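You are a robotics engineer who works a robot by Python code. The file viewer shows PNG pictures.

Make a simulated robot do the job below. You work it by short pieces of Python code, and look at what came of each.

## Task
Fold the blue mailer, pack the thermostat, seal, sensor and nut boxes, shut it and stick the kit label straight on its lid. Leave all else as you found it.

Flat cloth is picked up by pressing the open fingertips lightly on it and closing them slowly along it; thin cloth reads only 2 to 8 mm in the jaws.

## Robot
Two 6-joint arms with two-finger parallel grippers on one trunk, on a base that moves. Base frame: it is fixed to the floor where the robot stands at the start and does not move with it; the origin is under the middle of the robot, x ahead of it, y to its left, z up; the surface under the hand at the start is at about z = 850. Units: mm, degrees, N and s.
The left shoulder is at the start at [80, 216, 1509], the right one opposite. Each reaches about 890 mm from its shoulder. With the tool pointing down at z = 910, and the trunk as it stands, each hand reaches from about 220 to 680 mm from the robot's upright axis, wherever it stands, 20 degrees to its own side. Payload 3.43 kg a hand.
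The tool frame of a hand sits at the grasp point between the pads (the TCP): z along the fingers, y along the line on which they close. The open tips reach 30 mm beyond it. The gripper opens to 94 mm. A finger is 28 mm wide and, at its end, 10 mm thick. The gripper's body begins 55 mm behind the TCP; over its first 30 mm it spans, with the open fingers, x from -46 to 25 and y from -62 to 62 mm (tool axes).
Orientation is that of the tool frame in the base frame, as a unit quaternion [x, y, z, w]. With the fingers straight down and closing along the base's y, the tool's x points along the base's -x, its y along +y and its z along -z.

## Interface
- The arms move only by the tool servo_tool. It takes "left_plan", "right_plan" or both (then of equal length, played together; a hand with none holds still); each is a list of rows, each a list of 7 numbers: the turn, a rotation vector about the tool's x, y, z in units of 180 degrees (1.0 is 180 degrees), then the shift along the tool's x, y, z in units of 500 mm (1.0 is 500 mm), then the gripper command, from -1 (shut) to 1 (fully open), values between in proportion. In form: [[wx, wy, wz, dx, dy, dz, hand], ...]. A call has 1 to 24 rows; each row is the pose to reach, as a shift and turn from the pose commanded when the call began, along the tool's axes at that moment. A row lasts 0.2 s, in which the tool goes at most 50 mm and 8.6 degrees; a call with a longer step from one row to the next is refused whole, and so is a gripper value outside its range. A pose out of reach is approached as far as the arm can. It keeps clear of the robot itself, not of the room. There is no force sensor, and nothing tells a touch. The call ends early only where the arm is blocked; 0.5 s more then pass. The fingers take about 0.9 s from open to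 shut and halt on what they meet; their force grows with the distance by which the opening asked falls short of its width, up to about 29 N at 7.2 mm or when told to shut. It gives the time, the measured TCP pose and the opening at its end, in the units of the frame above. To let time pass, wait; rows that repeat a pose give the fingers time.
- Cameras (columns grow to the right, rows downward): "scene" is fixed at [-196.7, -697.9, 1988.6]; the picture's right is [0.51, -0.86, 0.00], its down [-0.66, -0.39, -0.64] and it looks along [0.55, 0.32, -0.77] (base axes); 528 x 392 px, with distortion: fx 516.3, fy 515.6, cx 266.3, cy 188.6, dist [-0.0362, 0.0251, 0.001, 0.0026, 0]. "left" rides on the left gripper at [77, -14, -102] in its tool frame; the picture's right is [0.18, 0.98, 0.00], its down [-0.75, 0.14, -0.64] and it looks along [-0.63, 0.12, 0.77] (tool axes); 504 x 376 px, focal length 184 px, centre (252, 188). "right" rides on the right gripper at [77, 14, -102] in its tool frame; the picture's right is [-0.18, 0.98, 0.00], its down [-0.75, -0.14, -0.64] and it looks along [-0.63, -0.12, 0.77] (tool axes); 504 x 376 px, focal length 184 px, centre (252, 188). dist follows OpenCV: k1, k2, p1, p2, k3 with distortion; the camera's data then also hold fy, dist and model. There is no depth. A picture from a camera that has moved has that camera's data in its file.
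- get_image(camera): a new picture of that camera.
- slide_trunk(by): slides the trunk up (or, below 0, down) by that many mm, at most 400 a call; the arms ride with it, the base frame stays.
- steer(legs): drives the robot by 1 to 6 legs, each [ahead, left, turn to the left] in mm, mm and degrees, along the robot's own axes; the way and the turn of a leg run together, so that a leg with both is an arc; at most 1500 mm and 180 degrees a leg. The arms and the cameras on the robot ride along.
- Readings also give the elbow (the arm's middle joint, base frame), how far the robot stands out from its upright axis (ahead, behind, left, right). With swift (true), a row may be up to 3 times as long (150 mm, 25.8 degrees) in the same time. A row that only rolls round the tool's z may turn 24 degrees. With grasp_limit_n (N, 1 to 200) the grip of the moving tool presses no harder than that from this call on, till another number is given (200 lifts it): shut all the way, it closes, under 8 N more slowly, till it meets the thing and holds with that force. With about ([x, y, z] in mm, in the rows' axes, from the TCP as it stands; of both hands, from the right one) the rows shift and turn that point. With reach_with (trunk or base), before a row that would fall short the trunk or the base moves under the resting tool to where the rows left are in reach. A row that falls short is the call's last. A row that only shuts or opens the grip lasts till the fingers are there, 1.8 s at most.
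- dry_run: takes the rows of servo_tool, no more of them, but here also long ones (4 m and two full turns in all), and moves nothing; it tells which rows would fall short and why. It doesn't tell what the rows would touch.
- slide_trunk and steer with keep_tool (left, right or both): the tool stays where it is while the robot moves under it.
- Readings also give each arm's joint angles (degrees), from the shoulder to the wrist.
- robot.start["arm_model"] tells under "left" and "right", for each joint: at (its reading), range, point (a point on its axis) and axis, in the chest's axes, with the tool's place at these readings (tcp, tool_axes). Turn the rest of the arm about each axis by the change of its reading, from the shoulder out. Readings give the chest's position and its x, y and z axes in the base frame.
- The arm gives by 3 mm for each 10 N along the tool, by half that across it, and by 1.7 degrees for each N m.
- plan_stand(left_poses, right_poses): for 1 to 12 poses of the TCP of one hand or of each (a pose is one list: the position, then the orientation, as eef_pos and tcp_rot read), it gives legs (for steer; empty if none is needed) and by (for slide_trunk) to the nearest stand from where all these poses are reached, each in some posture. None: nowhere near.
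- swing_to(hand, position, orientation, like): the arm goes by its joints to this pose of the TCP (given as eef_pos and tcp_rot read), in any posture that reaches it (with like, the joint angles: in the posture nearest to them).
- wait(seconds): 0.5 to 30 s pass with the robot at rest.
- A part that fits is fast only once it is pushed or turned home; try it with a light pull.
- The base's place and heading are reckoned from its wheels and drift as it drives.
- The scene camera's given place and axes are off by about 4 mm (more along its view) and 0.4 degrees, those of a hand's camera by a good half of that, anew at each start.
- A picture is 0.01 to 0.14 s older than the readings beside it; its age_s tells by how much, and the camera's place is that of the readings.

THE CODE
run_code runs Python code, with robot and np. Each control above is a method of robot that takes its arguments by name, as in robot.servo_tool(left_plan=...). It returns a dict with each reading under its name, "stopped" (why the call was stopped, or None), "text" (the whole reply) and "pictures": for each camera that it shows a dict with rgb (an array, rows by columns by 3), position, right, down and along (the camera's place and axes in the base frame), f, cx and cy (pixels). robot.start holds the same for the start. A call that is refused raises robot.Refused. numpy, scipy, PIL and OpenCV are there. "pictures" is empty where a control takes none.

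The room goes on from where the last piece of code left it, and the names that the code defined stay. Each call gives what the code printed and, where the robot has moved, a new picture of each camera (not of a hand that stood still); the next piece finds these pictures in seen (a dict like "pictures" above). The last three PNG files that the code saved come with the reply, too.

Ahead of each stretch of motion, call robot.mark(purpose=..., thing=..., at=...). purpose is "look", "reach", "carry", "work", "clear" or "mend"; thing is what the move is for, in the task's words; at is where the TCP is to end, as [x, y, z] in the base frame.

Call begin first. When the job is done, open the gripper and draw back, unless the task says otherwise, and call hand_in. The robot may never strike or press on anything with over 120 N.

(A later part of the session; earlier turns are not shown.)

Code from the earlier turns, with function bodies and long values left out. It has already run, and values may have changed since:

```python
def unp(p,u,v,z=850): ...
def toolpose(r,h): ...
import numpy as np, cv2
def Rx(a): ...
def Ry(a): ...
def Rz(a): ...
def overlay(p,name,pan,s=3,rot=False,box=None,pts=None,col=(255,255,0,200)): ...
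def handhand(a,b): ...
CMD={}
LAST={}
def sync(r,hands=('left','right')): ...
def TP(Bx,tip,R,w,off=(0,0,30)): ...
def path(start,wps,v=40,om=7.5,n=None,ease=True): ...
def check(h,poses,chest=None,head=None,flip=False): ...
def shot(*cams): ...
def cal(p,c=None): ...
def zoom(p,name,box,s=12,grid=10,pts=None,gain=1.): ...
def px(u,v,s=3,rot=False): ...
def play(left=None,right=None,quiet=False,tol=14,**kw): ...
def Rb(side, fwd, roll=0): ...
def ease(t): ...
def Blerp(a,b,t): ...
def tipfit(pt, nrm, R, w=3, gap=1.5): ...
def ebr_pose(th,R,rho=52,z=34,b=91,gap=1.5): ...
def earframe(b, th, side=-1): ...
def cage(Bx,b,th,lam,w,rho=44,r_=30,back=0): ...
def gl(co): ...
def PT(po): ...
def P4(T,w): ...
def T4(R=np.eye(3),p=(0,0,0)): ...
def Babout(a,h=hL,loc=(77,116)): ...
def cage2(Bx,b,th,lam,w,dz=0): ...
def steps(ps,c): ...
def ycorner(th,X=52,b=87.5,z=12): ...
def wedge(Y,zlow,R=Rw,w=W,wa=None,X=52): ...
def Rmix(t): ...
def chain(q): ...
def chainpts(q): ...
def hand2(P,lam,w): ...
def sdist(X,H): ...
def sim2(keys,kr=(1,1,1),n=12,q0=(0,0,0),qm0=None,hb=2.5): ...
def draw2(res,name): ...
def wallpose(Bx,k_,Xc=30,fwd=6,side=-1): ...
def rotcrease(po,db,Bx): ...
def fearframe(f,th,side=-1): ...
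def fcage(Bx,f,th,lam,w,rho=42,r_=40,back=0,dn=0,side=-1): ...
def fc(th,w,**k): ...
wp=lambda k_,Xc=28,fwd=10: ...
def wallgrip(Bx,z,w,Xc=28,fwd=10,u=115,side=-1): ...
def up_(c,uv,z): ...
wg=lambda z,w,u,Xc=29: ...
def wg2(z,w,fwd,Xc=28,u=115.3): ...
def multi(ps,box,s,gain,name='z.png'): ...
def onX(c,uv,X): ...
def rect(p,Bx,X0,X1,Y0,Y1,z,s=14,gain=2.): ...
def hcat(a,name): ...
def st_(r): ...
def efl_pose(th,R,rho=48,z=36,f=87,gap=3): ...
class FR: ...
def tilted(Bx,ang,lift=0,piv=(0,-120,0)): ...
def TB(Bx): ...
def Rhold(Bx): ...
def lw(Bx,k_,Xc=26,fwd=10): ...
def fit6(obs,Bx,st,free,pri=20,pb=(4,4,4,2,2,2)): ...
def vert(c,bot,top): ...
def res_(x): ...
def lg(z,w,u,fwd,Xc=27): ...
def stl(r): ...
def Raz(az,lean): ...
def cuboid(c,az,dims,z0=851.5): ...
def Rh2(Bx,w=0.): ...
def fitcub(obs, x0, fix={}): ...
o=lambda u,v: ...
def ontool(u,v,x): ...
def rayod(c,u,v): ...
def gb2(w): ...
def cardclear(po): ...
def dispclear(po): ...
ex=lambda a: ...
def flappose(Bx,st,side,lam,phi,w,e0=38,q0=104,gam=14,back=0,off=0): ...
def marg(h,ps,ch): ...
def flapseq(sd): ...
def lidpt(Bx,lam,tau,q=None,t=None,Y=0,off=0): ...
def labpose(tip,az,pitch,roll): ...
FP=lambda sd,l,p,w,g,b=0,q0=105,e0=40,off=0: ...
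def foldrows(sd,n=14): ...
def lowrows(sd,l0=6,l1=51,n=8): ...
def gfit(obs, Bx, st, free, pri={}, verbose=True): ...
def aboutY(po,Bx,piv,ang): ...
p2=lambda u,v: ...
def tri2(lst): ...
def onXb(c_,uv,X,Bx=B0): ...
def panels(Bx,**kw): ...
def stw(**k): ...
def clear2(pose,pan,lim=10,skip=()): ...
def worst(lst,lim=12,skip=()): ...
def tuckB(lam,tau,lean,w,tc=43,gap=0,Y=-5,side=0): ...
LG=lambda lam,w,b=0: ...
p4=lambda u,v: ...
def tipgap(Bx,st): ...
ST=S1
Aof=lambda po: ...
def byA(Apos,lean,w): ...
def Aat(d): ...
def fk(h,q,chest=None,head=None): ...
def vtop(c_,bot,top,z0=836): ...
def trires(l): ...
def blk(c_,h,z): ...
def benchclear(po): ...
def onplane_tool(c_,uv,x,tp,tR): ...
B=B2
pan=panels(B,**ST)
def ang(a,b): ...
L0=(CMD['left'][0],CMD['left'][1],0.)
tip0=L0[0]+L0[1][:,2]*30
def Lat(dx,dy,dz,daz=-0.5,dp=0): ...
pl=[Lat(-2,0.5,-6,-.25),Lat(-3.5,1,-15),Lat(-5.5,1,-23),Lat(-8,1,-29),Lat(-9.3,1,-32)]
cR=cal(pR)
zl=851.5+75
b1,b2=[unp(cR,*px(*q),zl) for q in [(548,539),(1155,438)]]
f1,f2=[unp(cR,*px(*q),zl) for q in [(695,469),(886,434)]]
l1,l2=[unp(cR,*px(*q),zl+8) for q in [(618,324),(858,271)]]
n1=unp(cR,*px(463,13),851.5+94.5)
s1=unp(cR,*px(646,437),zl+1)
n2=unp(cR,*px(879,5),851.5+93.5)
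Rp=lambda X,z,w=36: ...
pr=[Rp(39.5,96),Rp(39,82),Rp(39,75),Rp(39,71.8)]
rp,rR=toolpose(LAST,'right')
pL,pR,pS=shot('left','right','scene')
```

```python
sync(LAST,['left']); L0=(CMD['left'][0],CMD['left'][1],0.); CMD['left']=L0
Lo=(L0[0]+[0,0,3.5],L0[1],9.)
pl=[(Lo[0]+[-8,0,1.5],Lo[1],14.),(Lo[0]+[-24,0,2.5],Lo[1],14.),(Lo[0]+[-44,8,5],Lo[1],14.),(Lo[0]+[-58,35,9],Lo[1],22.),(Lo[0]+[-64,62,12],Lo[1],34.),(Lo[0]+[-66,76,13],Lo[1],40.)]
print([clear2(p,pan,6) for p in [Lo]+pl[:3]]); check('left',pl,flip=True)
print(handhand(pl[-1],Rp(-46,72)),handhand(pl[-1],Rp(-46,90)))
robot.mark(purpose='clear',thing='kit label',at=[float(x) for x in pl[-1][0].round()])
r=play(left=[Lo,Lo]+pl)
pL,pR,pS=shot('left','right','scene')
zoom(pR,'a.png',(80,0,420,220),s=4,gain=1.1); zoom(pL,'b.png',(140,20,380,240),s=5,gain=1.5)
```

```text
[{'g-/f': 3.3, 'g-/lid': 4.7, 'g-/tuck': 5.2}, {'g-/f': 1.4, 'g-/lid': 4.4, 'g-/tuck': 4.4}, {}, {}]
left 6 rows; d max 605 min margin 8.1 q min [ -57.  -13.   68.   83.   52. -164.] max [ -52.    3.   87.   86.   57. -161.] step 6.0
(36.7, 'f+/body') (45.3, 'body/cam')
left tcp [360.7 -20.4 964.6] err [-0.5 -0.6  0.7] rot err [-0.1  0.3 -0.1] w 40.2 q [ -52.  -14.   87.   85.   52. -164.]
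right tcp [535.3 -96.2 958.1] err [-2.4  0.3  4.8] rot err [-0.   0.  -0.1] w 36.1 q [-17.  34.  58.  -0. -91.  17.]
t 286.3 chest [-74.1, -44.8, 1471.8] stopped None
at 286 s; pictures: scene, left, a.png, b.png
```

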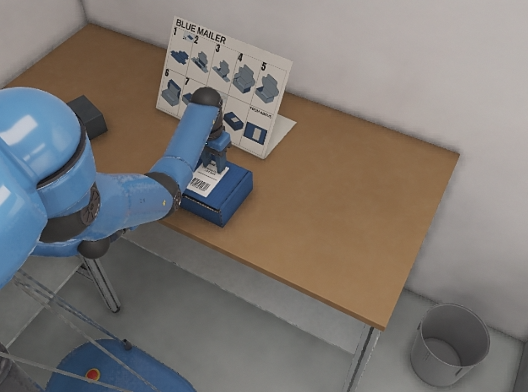

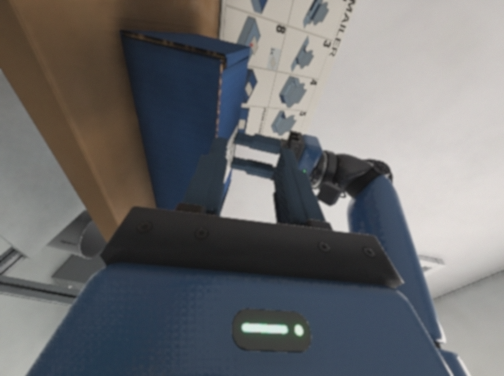

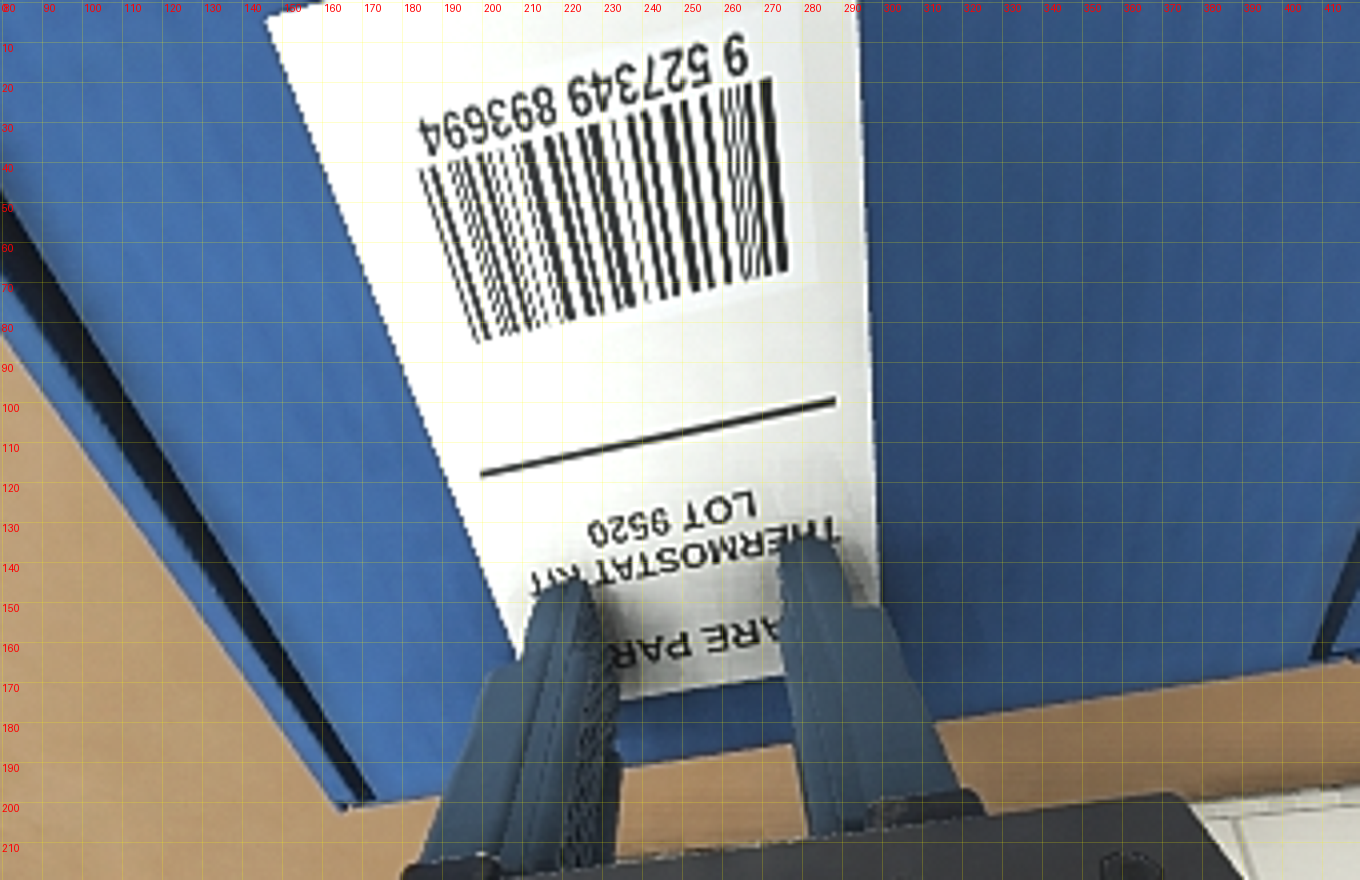

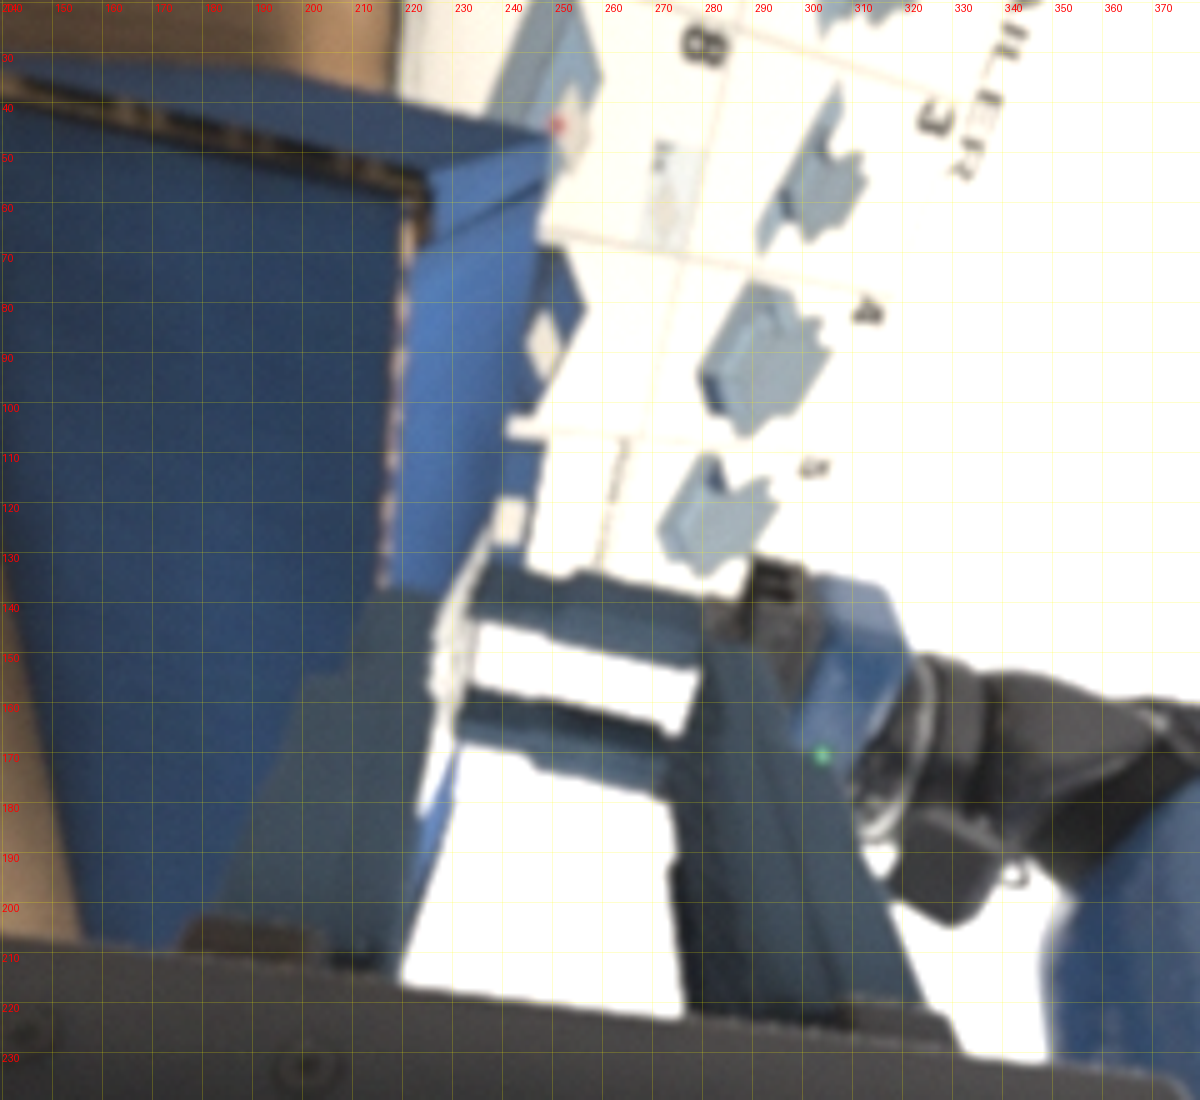

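```python
print(CMD['right'], CMD['left'])
import inspect
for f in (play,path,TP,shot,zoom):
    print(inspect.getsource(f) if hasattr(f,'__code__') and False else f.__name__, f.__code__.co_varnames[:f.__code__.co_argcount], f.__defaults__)
ps=shot('left','right','scene')
for p,n in zip(ps,('l','r','s')):
    from PIL import Image
    im=Image.fromarray(p['rgb']); im=im.resize((im.width*2,im.height*2),Image.LANCZOS); im.save(f'{n}.png')
print({k:v for k,v in LAST.items() if k not in('pictures','text')})
```

```text
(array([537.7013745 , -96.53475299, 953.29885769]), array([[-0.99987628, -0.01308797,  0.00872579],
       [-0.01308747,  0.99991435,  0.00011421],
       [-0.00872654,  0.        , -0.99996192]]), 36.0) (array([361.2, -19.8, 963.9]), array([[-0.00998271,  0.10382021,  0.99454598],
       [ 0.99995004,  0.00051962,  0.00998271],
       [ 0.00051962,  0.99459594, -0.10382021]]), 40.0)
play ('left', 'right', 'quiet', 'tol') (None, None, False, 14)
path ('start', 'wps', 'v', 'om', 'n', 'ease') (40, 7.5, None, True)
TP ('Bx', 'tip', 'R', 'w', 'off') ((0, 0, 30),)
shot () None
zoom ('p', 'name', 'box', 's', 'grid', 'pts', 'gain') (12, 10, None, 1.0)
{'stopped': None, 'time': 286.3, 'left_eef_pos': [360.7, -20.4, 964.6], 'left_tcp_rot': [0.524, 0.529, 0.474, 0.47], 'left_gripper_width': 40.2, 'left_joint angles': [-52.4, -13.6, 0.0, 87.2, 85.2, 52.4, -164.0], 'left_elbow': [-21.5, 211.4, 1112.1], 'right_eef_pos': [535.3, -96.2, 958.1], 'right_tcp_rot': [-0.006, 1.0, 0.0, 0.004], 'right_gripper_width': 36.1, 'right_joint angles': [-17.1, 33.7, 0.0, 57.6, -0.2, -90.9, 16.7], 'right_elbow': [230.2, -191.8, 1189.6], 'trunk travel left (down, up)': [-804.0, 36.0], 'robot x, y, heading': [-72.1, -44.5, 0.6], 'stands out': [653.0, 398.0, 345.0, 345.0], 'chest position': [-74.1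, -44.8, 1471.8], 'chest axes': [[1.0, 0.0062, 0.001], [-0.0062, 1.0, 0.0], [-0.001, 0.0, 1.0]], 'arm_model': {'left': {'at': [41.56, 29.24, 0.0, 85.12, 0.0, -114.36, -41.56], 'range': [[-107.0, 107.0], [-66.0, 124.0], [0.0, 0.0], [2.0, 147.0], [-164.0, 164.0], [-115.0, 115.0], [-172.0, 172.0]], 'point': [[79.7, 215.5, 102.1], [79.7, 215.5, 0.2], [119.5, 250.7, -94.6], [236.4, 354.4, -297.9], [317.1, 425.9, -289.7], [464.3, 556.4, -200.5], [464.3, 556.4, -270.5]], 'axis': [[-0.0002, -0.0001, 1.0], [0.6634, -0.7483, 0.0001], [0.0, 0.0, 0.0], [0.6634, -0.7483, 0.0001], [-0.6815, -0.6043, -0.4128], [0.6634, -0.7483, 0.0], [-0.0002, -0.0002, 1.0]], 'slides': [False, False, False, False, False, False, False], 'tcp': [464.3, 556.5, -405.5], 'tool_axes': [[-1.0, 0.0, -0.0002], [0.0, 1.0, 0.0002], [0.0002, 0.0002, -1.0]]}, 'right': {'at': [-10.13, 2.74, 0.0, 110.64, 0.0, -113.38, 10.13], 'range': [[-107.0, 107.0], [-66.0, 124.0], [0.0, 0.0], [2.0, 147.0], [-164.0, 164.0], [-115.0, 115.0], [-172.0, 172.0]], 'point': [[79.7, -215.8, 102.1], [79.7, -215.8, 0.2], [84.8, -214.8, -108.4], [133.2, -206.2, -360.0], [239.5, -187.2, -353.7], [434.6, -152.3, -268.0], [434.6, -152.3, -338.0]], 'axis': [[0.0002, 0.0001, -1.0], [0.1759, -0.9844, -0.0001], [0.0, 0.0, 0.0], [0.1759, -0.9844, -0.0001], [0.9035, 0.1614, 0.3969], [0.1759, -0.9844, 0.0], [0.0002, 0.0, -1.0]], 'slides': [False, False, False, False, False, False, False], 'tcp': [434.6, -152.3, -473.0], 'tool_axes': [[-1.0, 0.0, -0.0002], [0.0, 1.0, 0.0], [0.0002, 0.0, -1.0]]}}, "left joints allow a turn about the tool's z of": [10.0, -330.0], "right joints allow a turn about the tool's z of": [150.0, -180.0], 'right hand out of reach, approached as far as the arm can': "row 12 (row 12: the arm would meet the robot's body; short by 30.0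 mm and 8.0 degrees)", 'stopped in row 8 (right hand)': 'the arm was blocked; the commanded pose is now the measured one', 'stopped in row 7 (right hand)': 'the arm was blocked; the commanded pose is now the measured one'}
at 286 s; pictures: l.png, r.png, s.png
```

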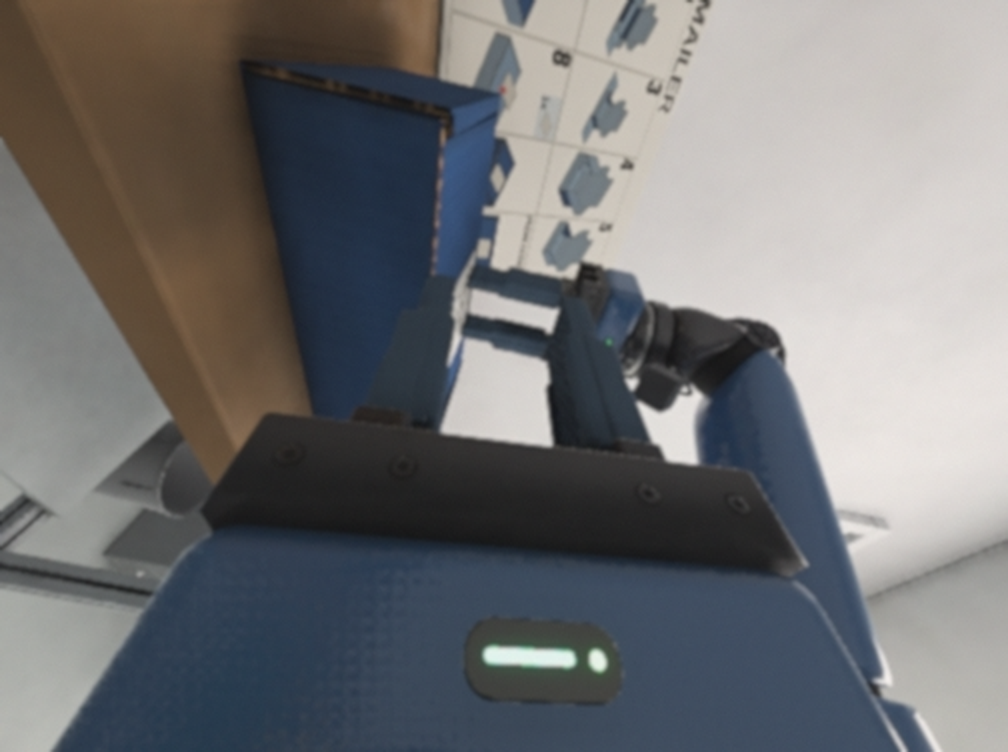

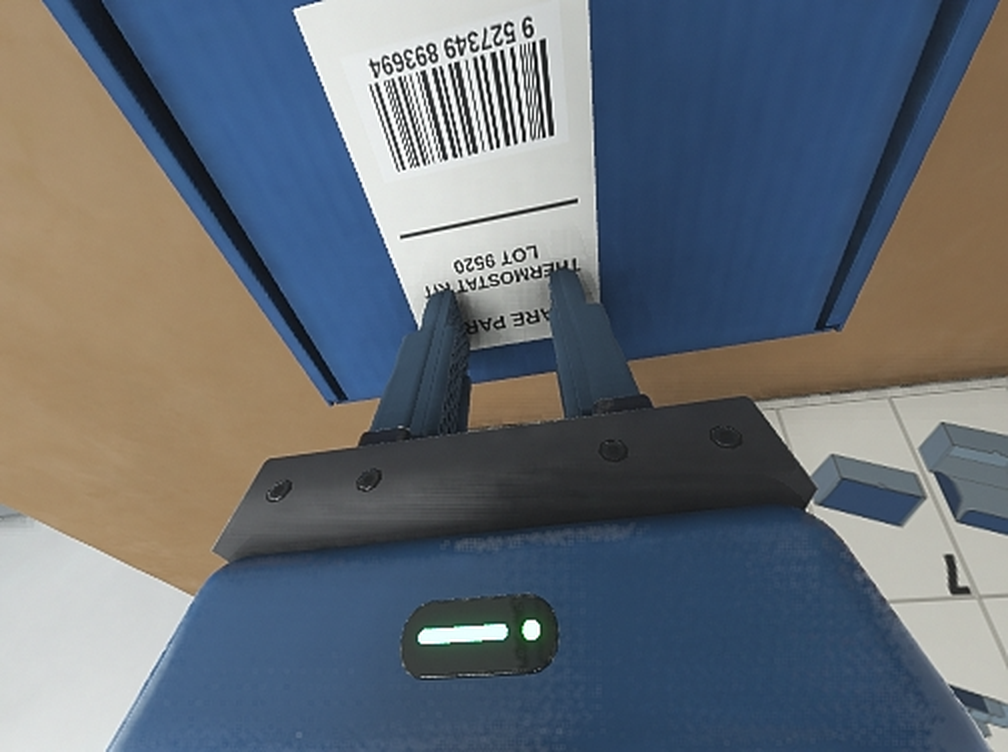

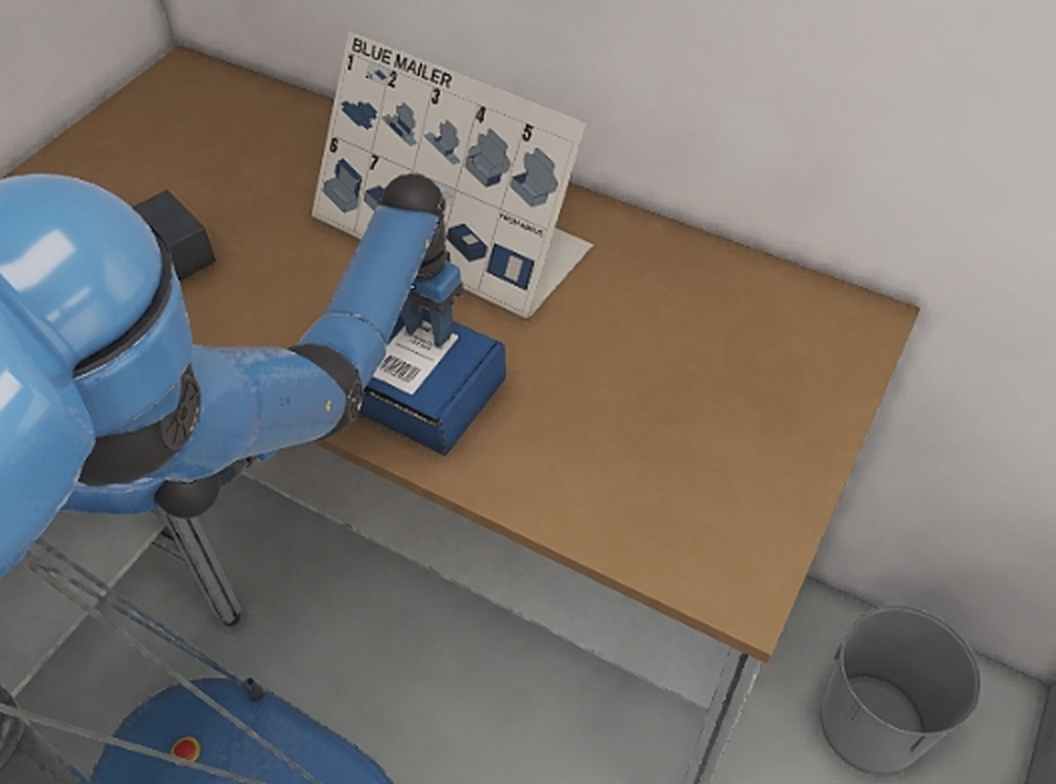

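```python
robot.mark(purpose='work',thing='kit label',at=list(map(float,Rp(11,72)[0])))
wps=[Rp(37,86),Rp(12,86),Rp(11,72)]
rows=path(CMD['right'],wps,v=14)
print(len(rows)); 
for r in rows: print(np.round(B.b(r[0]+r[1]@np.array([0,0,30])),1))
```

```text
5
[ 38.  -19.   79.1]
[ 30.7 -19.   86. ]
[ 17.3 -19.   86. ]
[ 11.4 -19.   78. ]
[ 11. -19.  72.]
at 286 s; pictures: none, as the robot has not moved
```

```python
rows=[Rp(37,84),Rp(30,88),Rp(14,86),Rp(12,77),Rp(12,71.5),Rp(12,71.5)]
play(right=rows)
tp=toolpose(LAST,'right'); print(np.round(B.b(tp[0]+tp[1]@np.array([0,0,30])),1))
```

```text
left tcp [360.1 -20.1 964.1] err [-1.1 -0.3  0.2] rot err [-0.1  0.3 -0.1] w 40.2 q [ -52.  -14.   87.   85.   52. -164.]
right tcp [508.1 -97.  956.5] err [-2.6 -0.1  3.5] rot err [-0.   0.  -0.1] w 36.1 q [-18.  28.  66.  -0. -94.  18.]
t 287.7 chest [-74.2, -44.6, 1471.9] stopped None
[  9.4 -19.1  75. ]
at 288 s; pictures: scene, right
```

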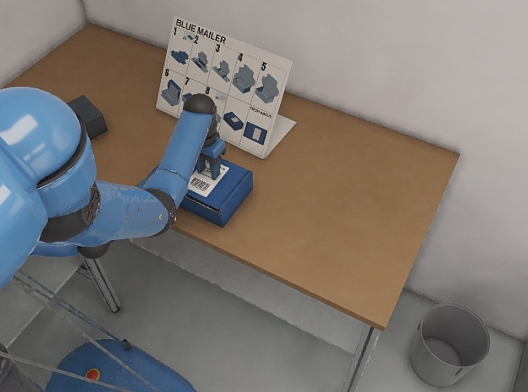

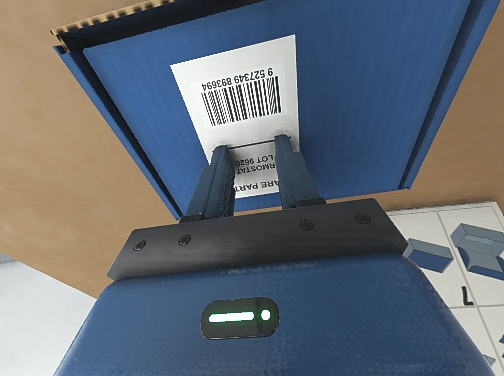

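```python
robot.mark(purpose='work',thing='kit label',at=list(map(float,Rp(-16,70.3)[0])))
rows=[Rp(10,83),Rp(2,87),Rp(-14,85),Rp(-16,76),Rp(-16,70.3),Rp(-16,70.3)]
play(right=rows)
tp=toolpose(LAST,'right'); print(np.round(B.b(tp[0]+tp[1]@np.array([0,0,30])),1))
```

```text
left tcp [360.3 -20.3 964. ] err [-0.9 -0.5  0.1] rot err [-0.1  0.3 -0.1] w 40.2 q [ -52.  -14.   87.   85.   52. -164.]
right tcp [480.3 -96.4 956.8] err [-2.4  0.9  5. ] rot err [-0.   0.  -0.1] w 36.1 q [-19.  23.  74.  -0. -97.  18.]
t 289.1 chest [-73.9, -44.9, 1471.9] stopped None
[-18.4 -18.1  75.3]
at 289 s; pictures: scene, right
```

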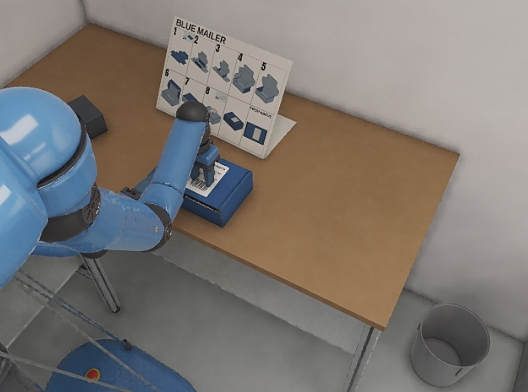

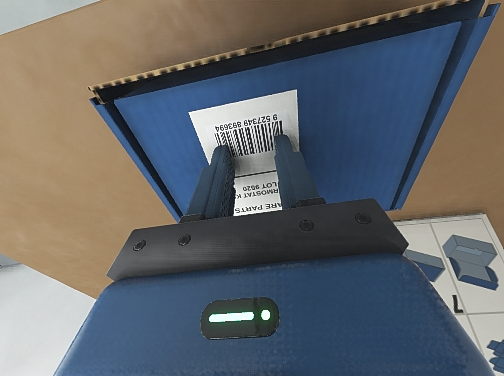

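```python
robot.mark(purpose='work',thing='kit label',at=list(map(float,Rp(-44,70.3)[0])))
rows=[Rp(-18,83),Rp(-26,87),Rp(-42,85),Rp(-44,76),Rp(-44,70.3),Rp(-44,70.3)]
play(right=rows)
tp=toolpose(LAST,'right'); print(np.round(B.b(tp[0]+tp[1]@np.array([0,0,30])),1))
ps=shot('left','right','scene')
for p,n in zip(ps,('l','r','s')):
    im=Image.fromarray(p['rgb']); im=im.resize((im.width*2,im.height*2),Image.LANCZOS); im.save(f'{n}.png')
```

```text
left tcp [360.6 -20.4 963.9] err [-0.6 -0.6  0. ] rot err [-0.1  0.3 -0.1] w 40.2 q [ -52.  -14.   87.   85.   52. -164.]
right tcp [453.1 -96.8 955.2] err [-1.6  0.8  3.4] rot err [-0.   0.2 -0.1] w 36.1 q [ -20.   19.   81.   -0. -100.   20.]
t 290.4 chest [-73.5, -45.0, 1471.9] stopped None
[-45.7 -18.2  73.7]
at 290 s; pictures: scene, right, l.png, r.png, s.png
```

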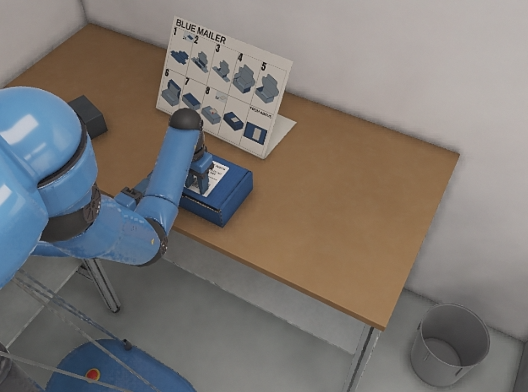

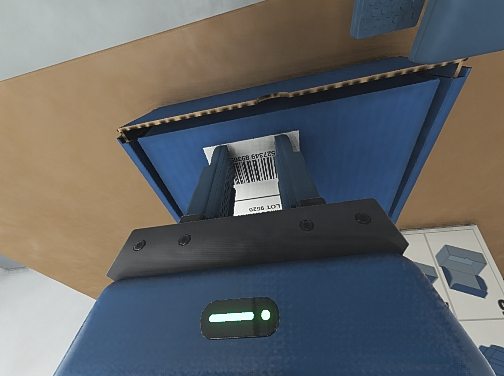

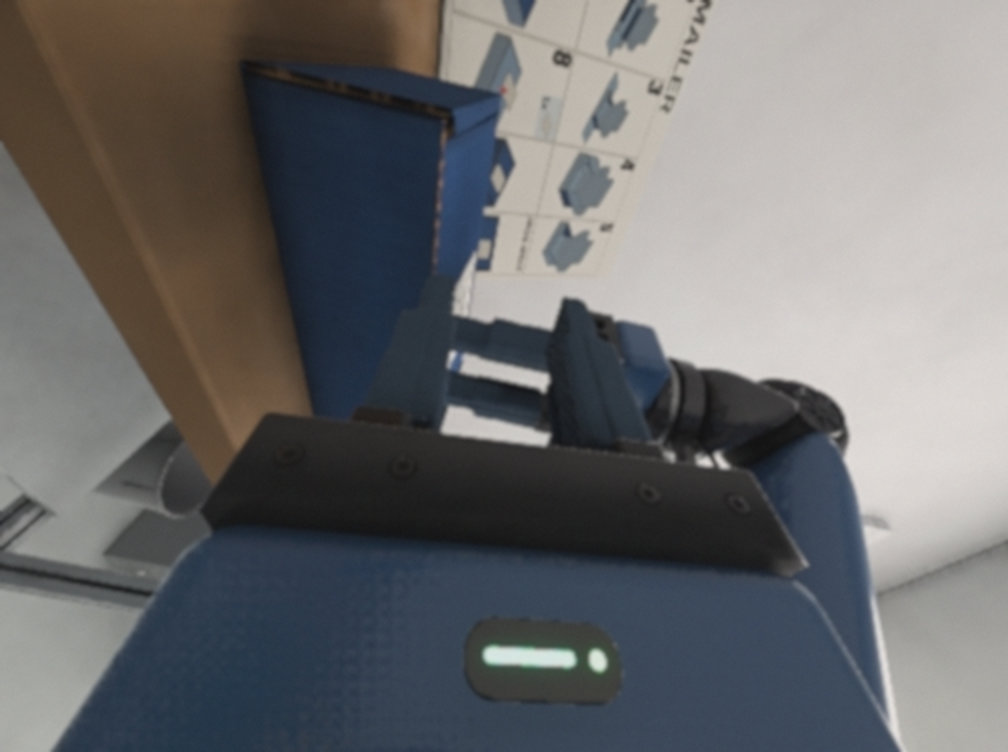

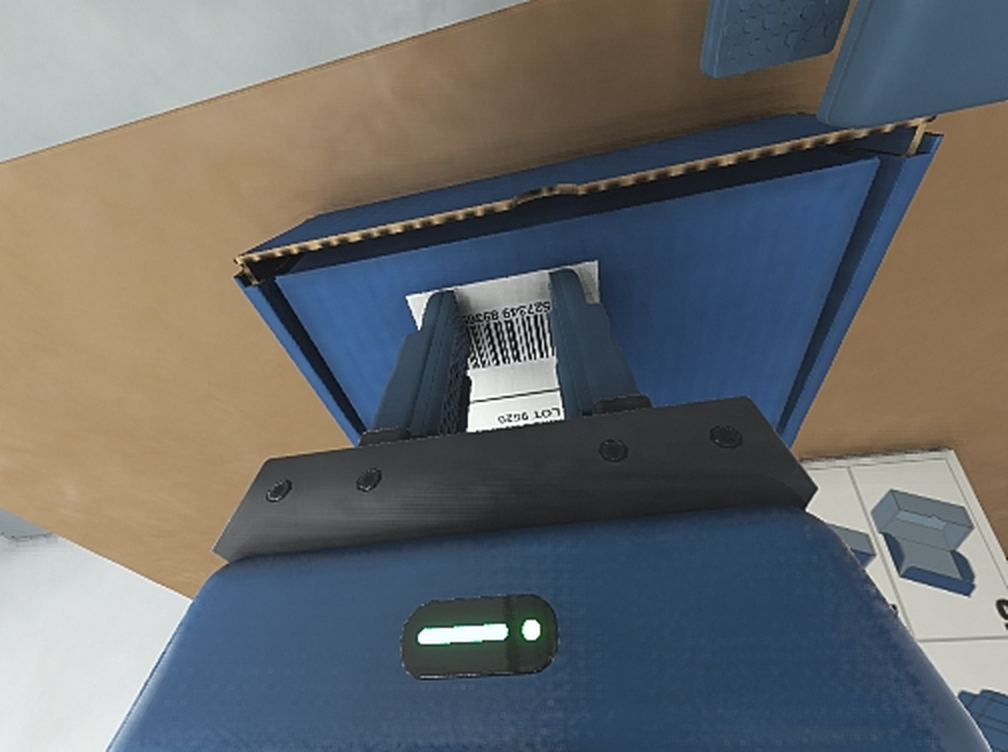

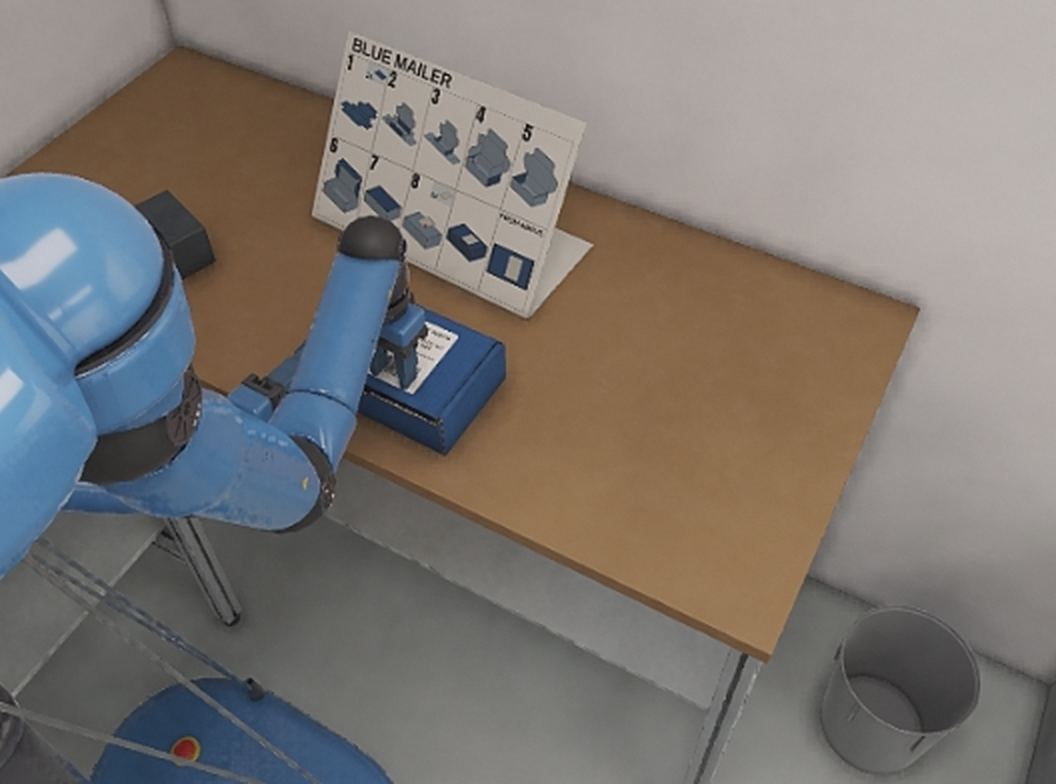

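```python
R0=CMD['right']; L0=CMD['left']
Rw=[Rp(-44,90,40), (np.array([470,-120,1075.]),R0[1],94.)]
Lw=[(L0[0]+np.array([-35,45,10.]),L0[1],94.)]
rr=path(R0,Rw,v=35); ll=path(L0,Lw,n=len(rr))
print(len(rr),len(ll))
for a,b in zip(ll,rr): print(np.round(a[0]),round(a[2]),np.round(b[0]),round(b[2]))
try: print(check('left',[ll[-1]],flip=True))
except Exception as e: print('e',e)
try: print(check('right',[rr[-1]]))
except Exception as e: print('e',e)
try:
    print([handhand(a,b) for a,b in zip(ll,rr)])
except Exception as e: print('e',e)
```

```text
5 5
[356. -14. 965.] 47 [455. -98. 969.] 40
[348.  -2. 968.] 61 [ 459. -104. 1000.] 55
[339.   9. 970.] 74 [ 463. -110. 1031.] 71
[330.  20. 973.] 88 [ 468. -117. 1061.] 87
[326.  25. 974.] 94 [ 470. -120. 1075.] 94
left 1 rows; d max 513 min margin 8.8 q min [ -52.  -22.   96.   84.   52. -163.] max [ -52.  -22.   96.   84.   52. -163.] step 0
[[ -51.97799615  -22.43869231   95.50817302   84.26372583   52.02381734 -163.17459514]]
right 1 rows; d max 518 min margin -3.5 q min [ -16.   25.   94.   -0. -118.   16.] max [ -16.   25.   94.   -0. -118.   16.] step 0
[[ -16.4198446    24.68219474   94.27136395   -0.1584024  -118.47324601   16.09383601]]
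[(48.6, 'f+/body'), (75.8, 'f+/body'), (93.8, 'f+/g+'), (112.7, 'f+/f+'), (120.9, 'f+/f+')]
at 290 s; pictures: none, as the robot has not moved
```

```python
Rw=[Rp(-44,92,42), (np.array([485,-125,1050.]),R0[1],94.)]
rr=path(R0,Rw,v=32); ll=path(L0,Lw,n=len(rr))
print(check('right',rr))
robot.mark(purpose='clear',thing='kit label',at=[485.,-125.,1050.])
play(left=ll,right=rr)
ps=shot('left','right','scene')
for p,n in zip(ps,('l','r','s')):
    im=Image.fromarray(p['rgb']); im=im.resize((im.width*2,im.height*2),Image.LANCZOS); im.save(f'{n}.png')
```

```text
right 5 rows; d max 561 min margin 1.7 q min [ -20.   19.   83.   -0. -113.   15.] max [ -15.   25.   89.   -0. -101.   19.] step 4.0
[[ -19.55038421   19.3276241    82.53327959   -0.16857871 -101.38895527   19.26650776]
 [ -18.53683723   20.58687072   85.10421151   -0.1625861  -105.21627409   18.24360742]
 [ -17.21450887   22.3352711    86.78471445   -0.15396641 -108.64167926   16.91477791]
 [ -15.9267376    24.32054844   88.07877601   -0.14563015 -111.91785892   15.62190271]
 [ -15.35849648   25.2866992    88.53720491   -0.14193908 -113.34112254   15.05180365]]
left tcp [325.8  25.8 974.1] err [-0.4  0.6  0.2] rot err [ 0.1  0.1 -0. ] w 93.7 q [ -52.  -23.   96.   84.   53. -163.]
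right tcp [ 483.3 -124.4 1051.2] err [-1.7  0.6  1.2] rot err [-0.1  0.3 -0.1] w 93.9 q [ -16.   25.   89.   -0. -114.   15.]
t 292.4 chest [-71.2, -45.7, 1472.3] stopped None
at 292 s; pictures: scene, right, left, l.png, r.png, s.png
```

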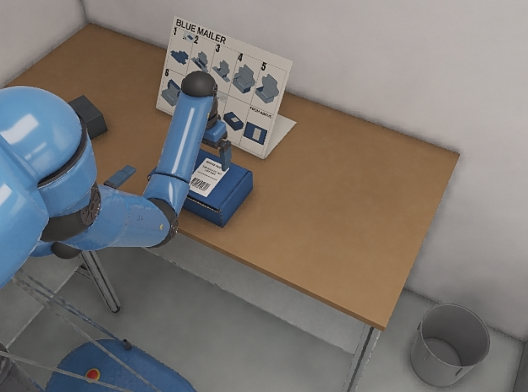

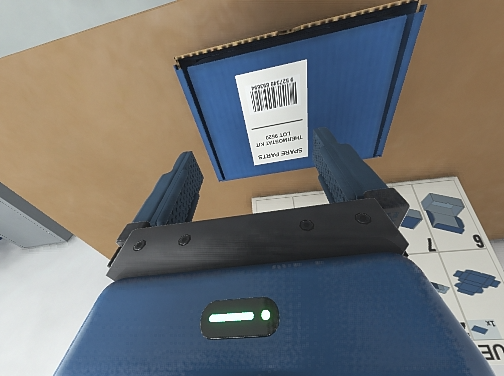

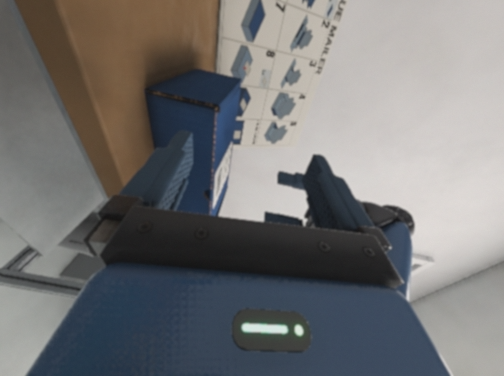

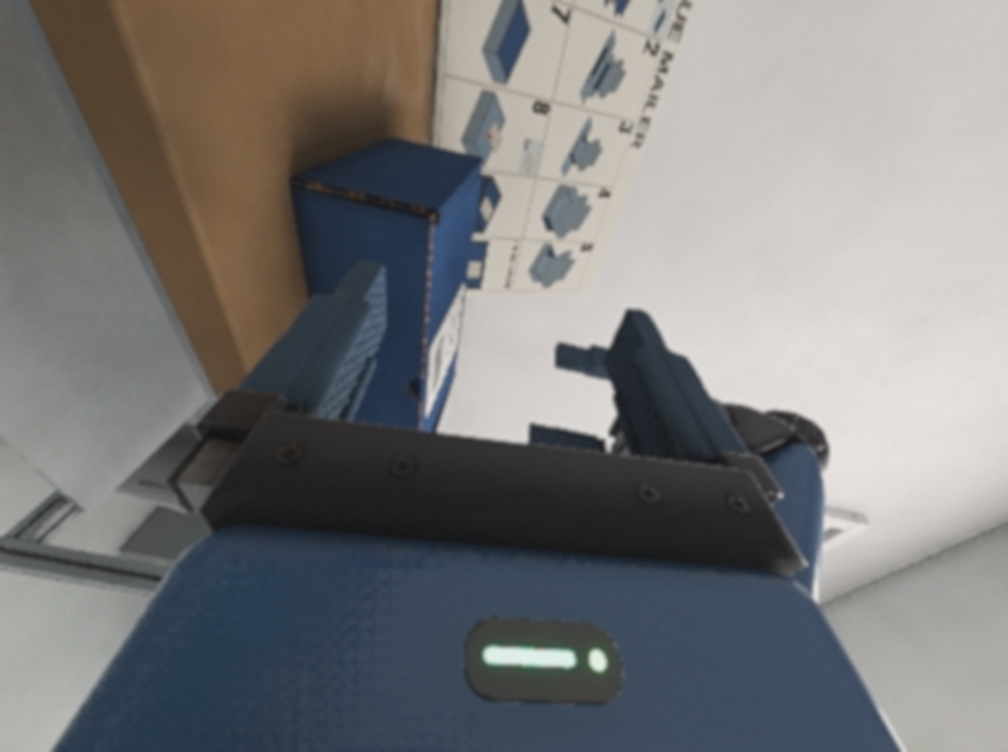

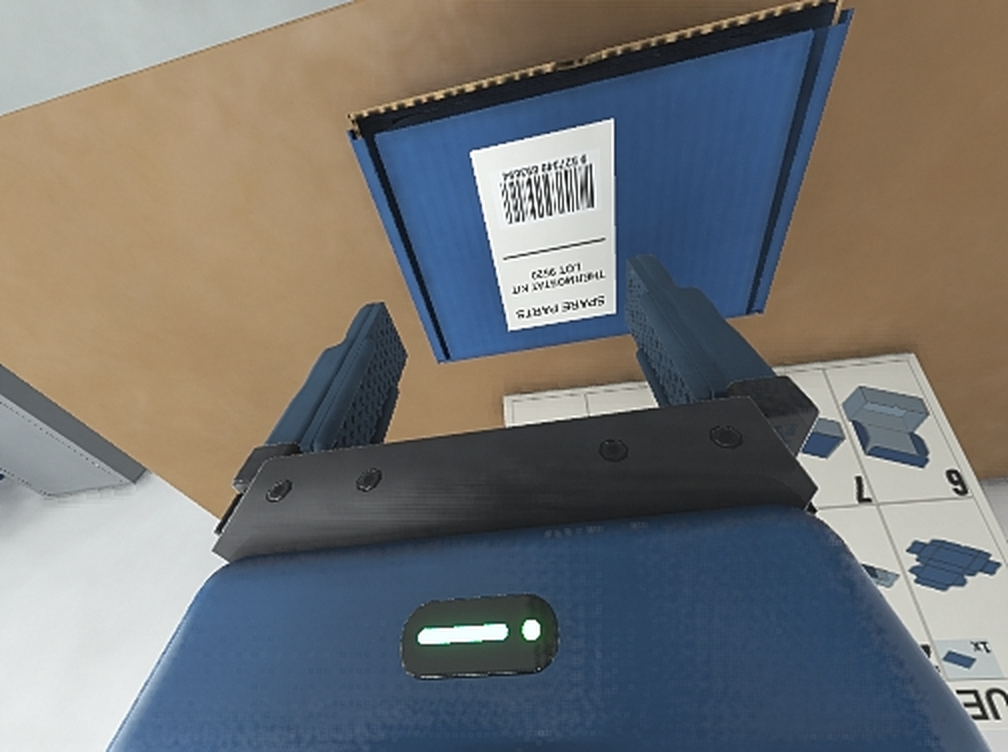

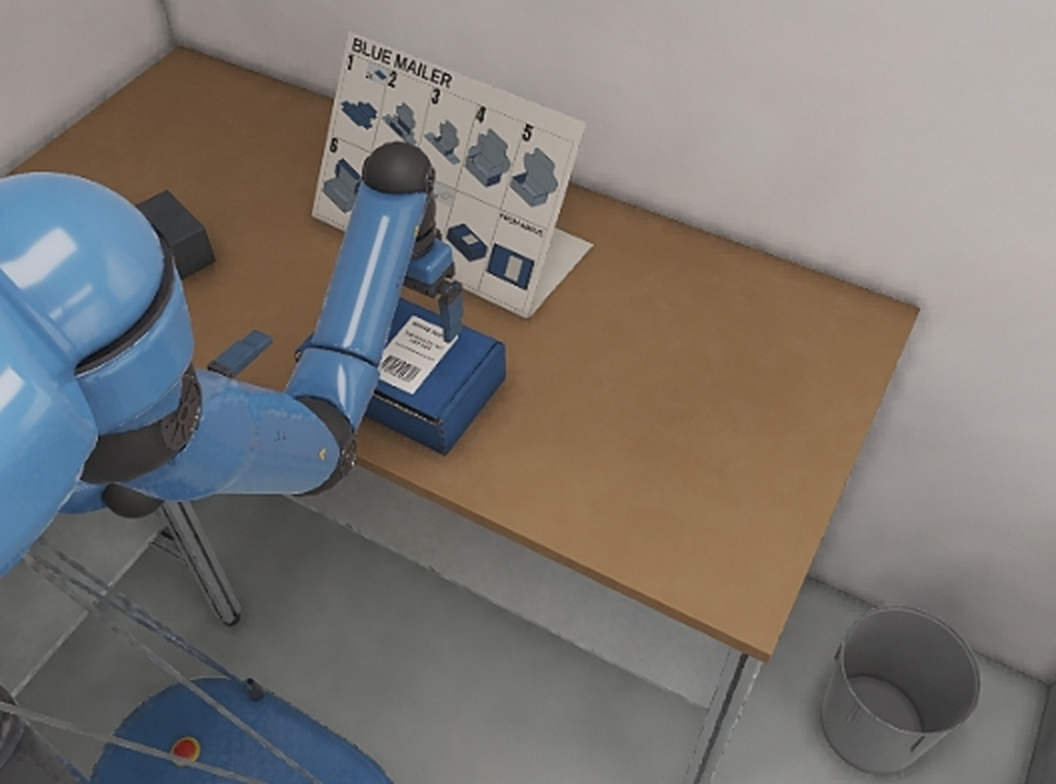

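```python
import cv2
pl,pr,psn=shot('left','right','scene')
c=cal(pr)
def projp(c,P):
    d=P-np.array(c['position']); z=d@np.array(c['along'])
    return c['cx']+c['f']*(d@np.array(c['right']))/z, c['cy']+c['f']*(d@np.array(c['down']))/z
s=3.5
Xs=np.arange(100,-100,-1/s); Ys=np.arange(140,-140,-1/s)
XX,YY=np.meshgrid(Xs,Ys,indexing='ij')
o=B.w([0,0,75]); ex=B.w([1,0,75])-o; ey=B.w([0,1,75])-o
P=o+XX[...,None]*ex+YY[...,None]*ey
try:
    u,v=projp(c,P)
except Exception as e:
    print('e',e,type(c)); u,v=projp(pr,P)
top=cv2.remap(pr['rgb'],u.astype(np.float32),v.astype(np.float32),cv2.INTER_CUBIC)
Image.fromarray(top).save('top.png')
m=(top.min(2)>150).astype(np.uint8)
m=cv2.morphologyEx(m,cv2.MORPH_CLOSE,np.ones((15,15),np.uint8))
cs,_=cv2.findContours(m,cv2.RETR_EXTERNAL,cv2.CHAIN_APPROX_NONE)
for k in sorted(cs,key=cv2.contourArea)[-2:]:
    r=cv2.minAreaRect(k); print('ctr X,Y',100-r[0][1]/s,140-r[0][0]/s,'size',np.array(r[1])/s,'ang',r[2])
im=Image.fromarray(pl['rgb']).crop((130,50,270,230)).resize((980,1260),Image.LANCZOS)
a=np.clip(np.array(im).astype(float)*1.5,0,255).astype(np.uint8); Image.fromarray(a).save('lz.png')
im=Image.fromarray(psn['rgb']).crop((165,135,275,240)).resize((990,945),Image.LANCZOS)
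a=np.clip(np.array(im).astype(float)*1.4,0,255).astype(np.uint8); Image.fromarray(a).save('sz.png')
```

```text
ctr X,Y -87.78573172433036 -105.78574916294642 size [0.6060915  0.40406098] ang 45.0
ctr X,Y -3.857142857142861 -19.428571428571416 size [116.28571429  77.14285714] ang 90.0
at 292 s; pictures: top.png, lz.png, sz.png
```

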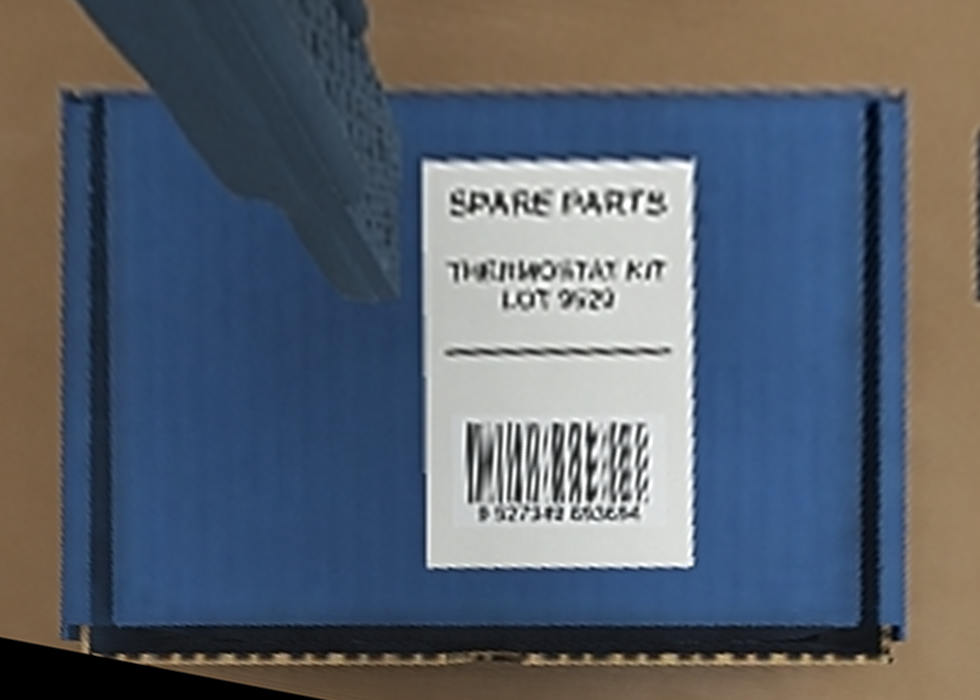

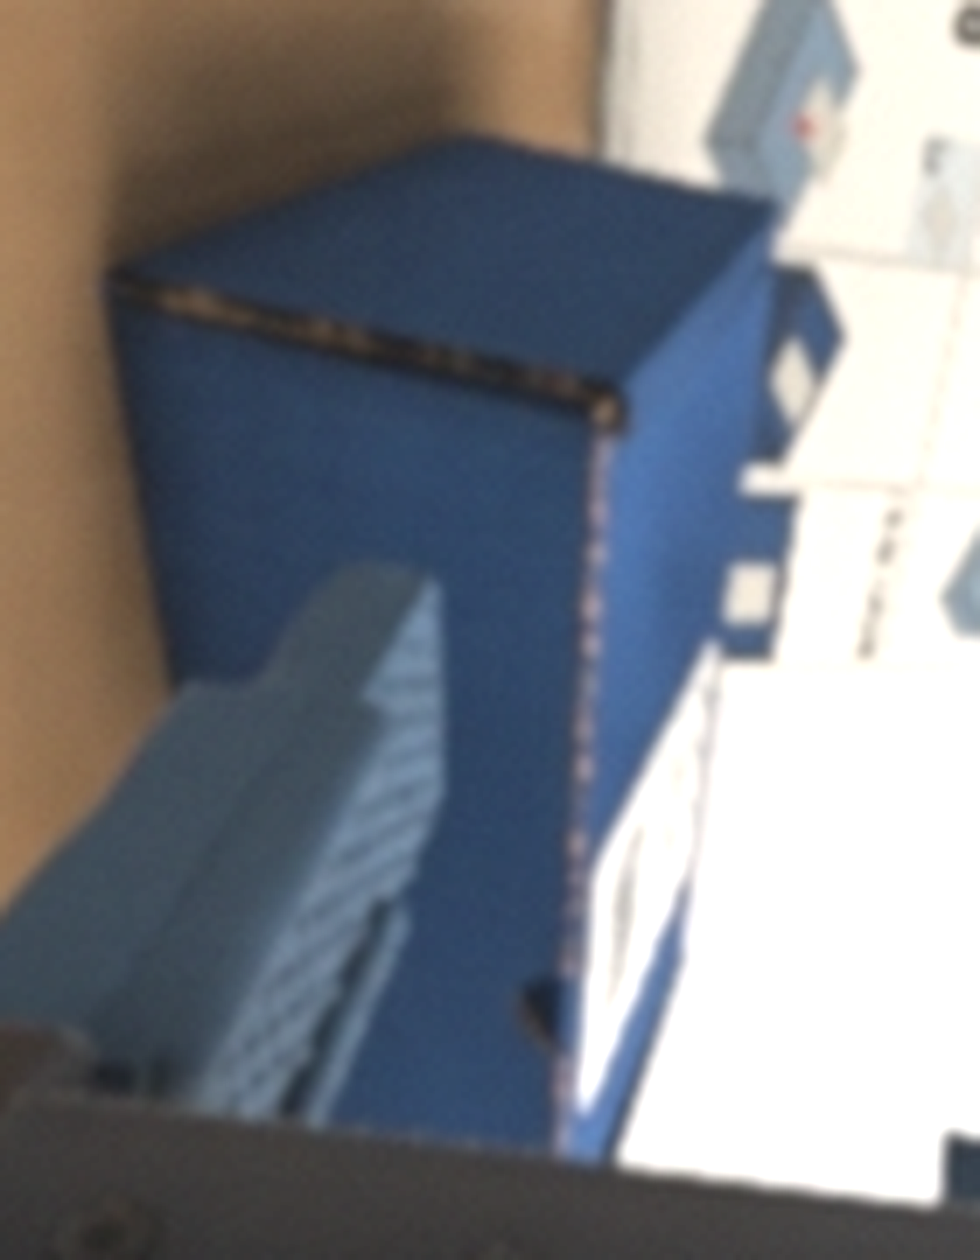

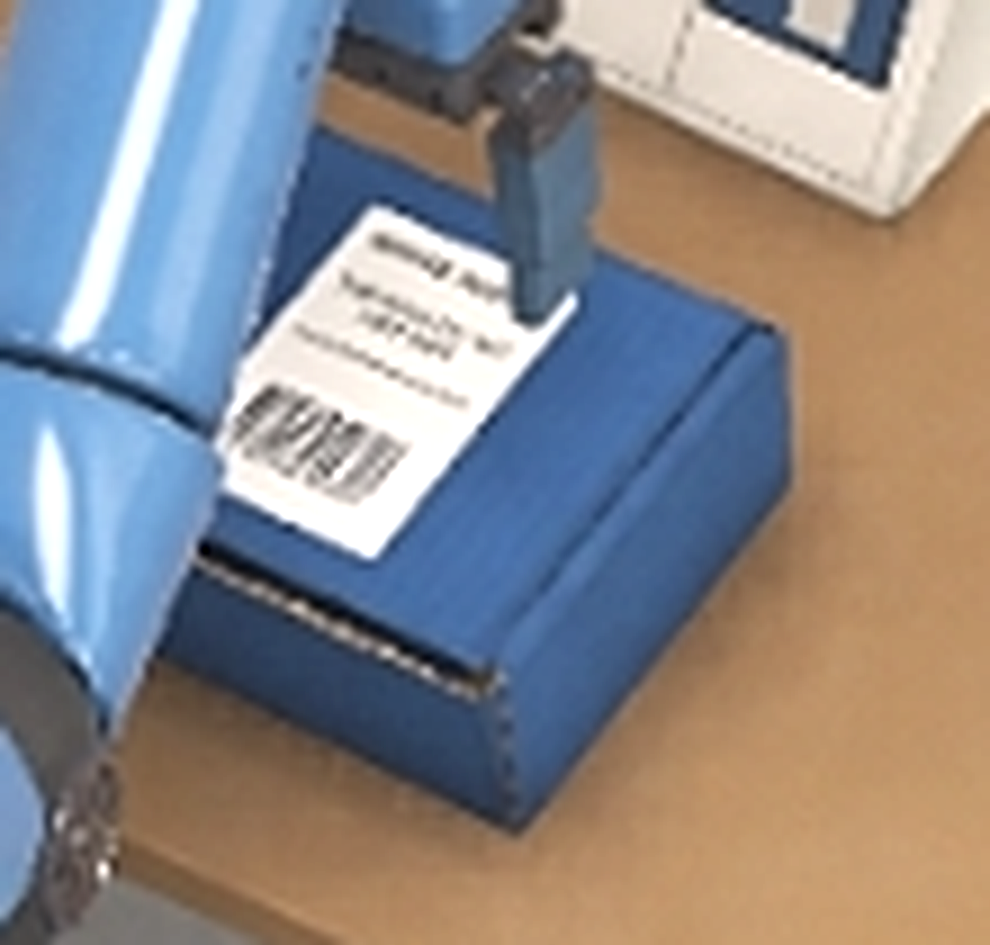

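```python
print(ST)
for k,vv in pan.items():
    if 'front' in k.lower() or k in('F','lid','tuck','base','bottom'):
        print(k, np.round([B.b(p) for p in np.array(vv)],1).tolist())
print(list(pan.keys()))
overlay(cal(pr),'ov_r.png',pan,s=4,box=(165,0,435,190))
overlay(cal(pl),'ov_l.png',pan,s=7,box=(135,55,255,225))
```

```text
{'b': 90.16896377483705, 'lid': 90, 'f': 86.21541195696445, 'efr': 90, 'efl': 90, 'ebl': 90, 'sl': 90, 'sr': 90, 'ebr': 90, 'ir': 98, 'dr': 89, 'tr': 82, 'il': 98, 'tl': 82, 'dl': 89, 'tuck': 90}
Traceback (most recent call last):
  File "code242", line 4, in <module>
    print(k, np.round([B.b(p) for p in np.array(vv)],1).tolist())
                                       ~~~~~~~~^^^^
ValueError: setting an array element with a sequence. The requested array has an inhomogeneous shape after 2 dimensions. The detected shape was (3, 4) + inhomogeneous part.
at 292 s; pictures: none, as the robot has not moved
```

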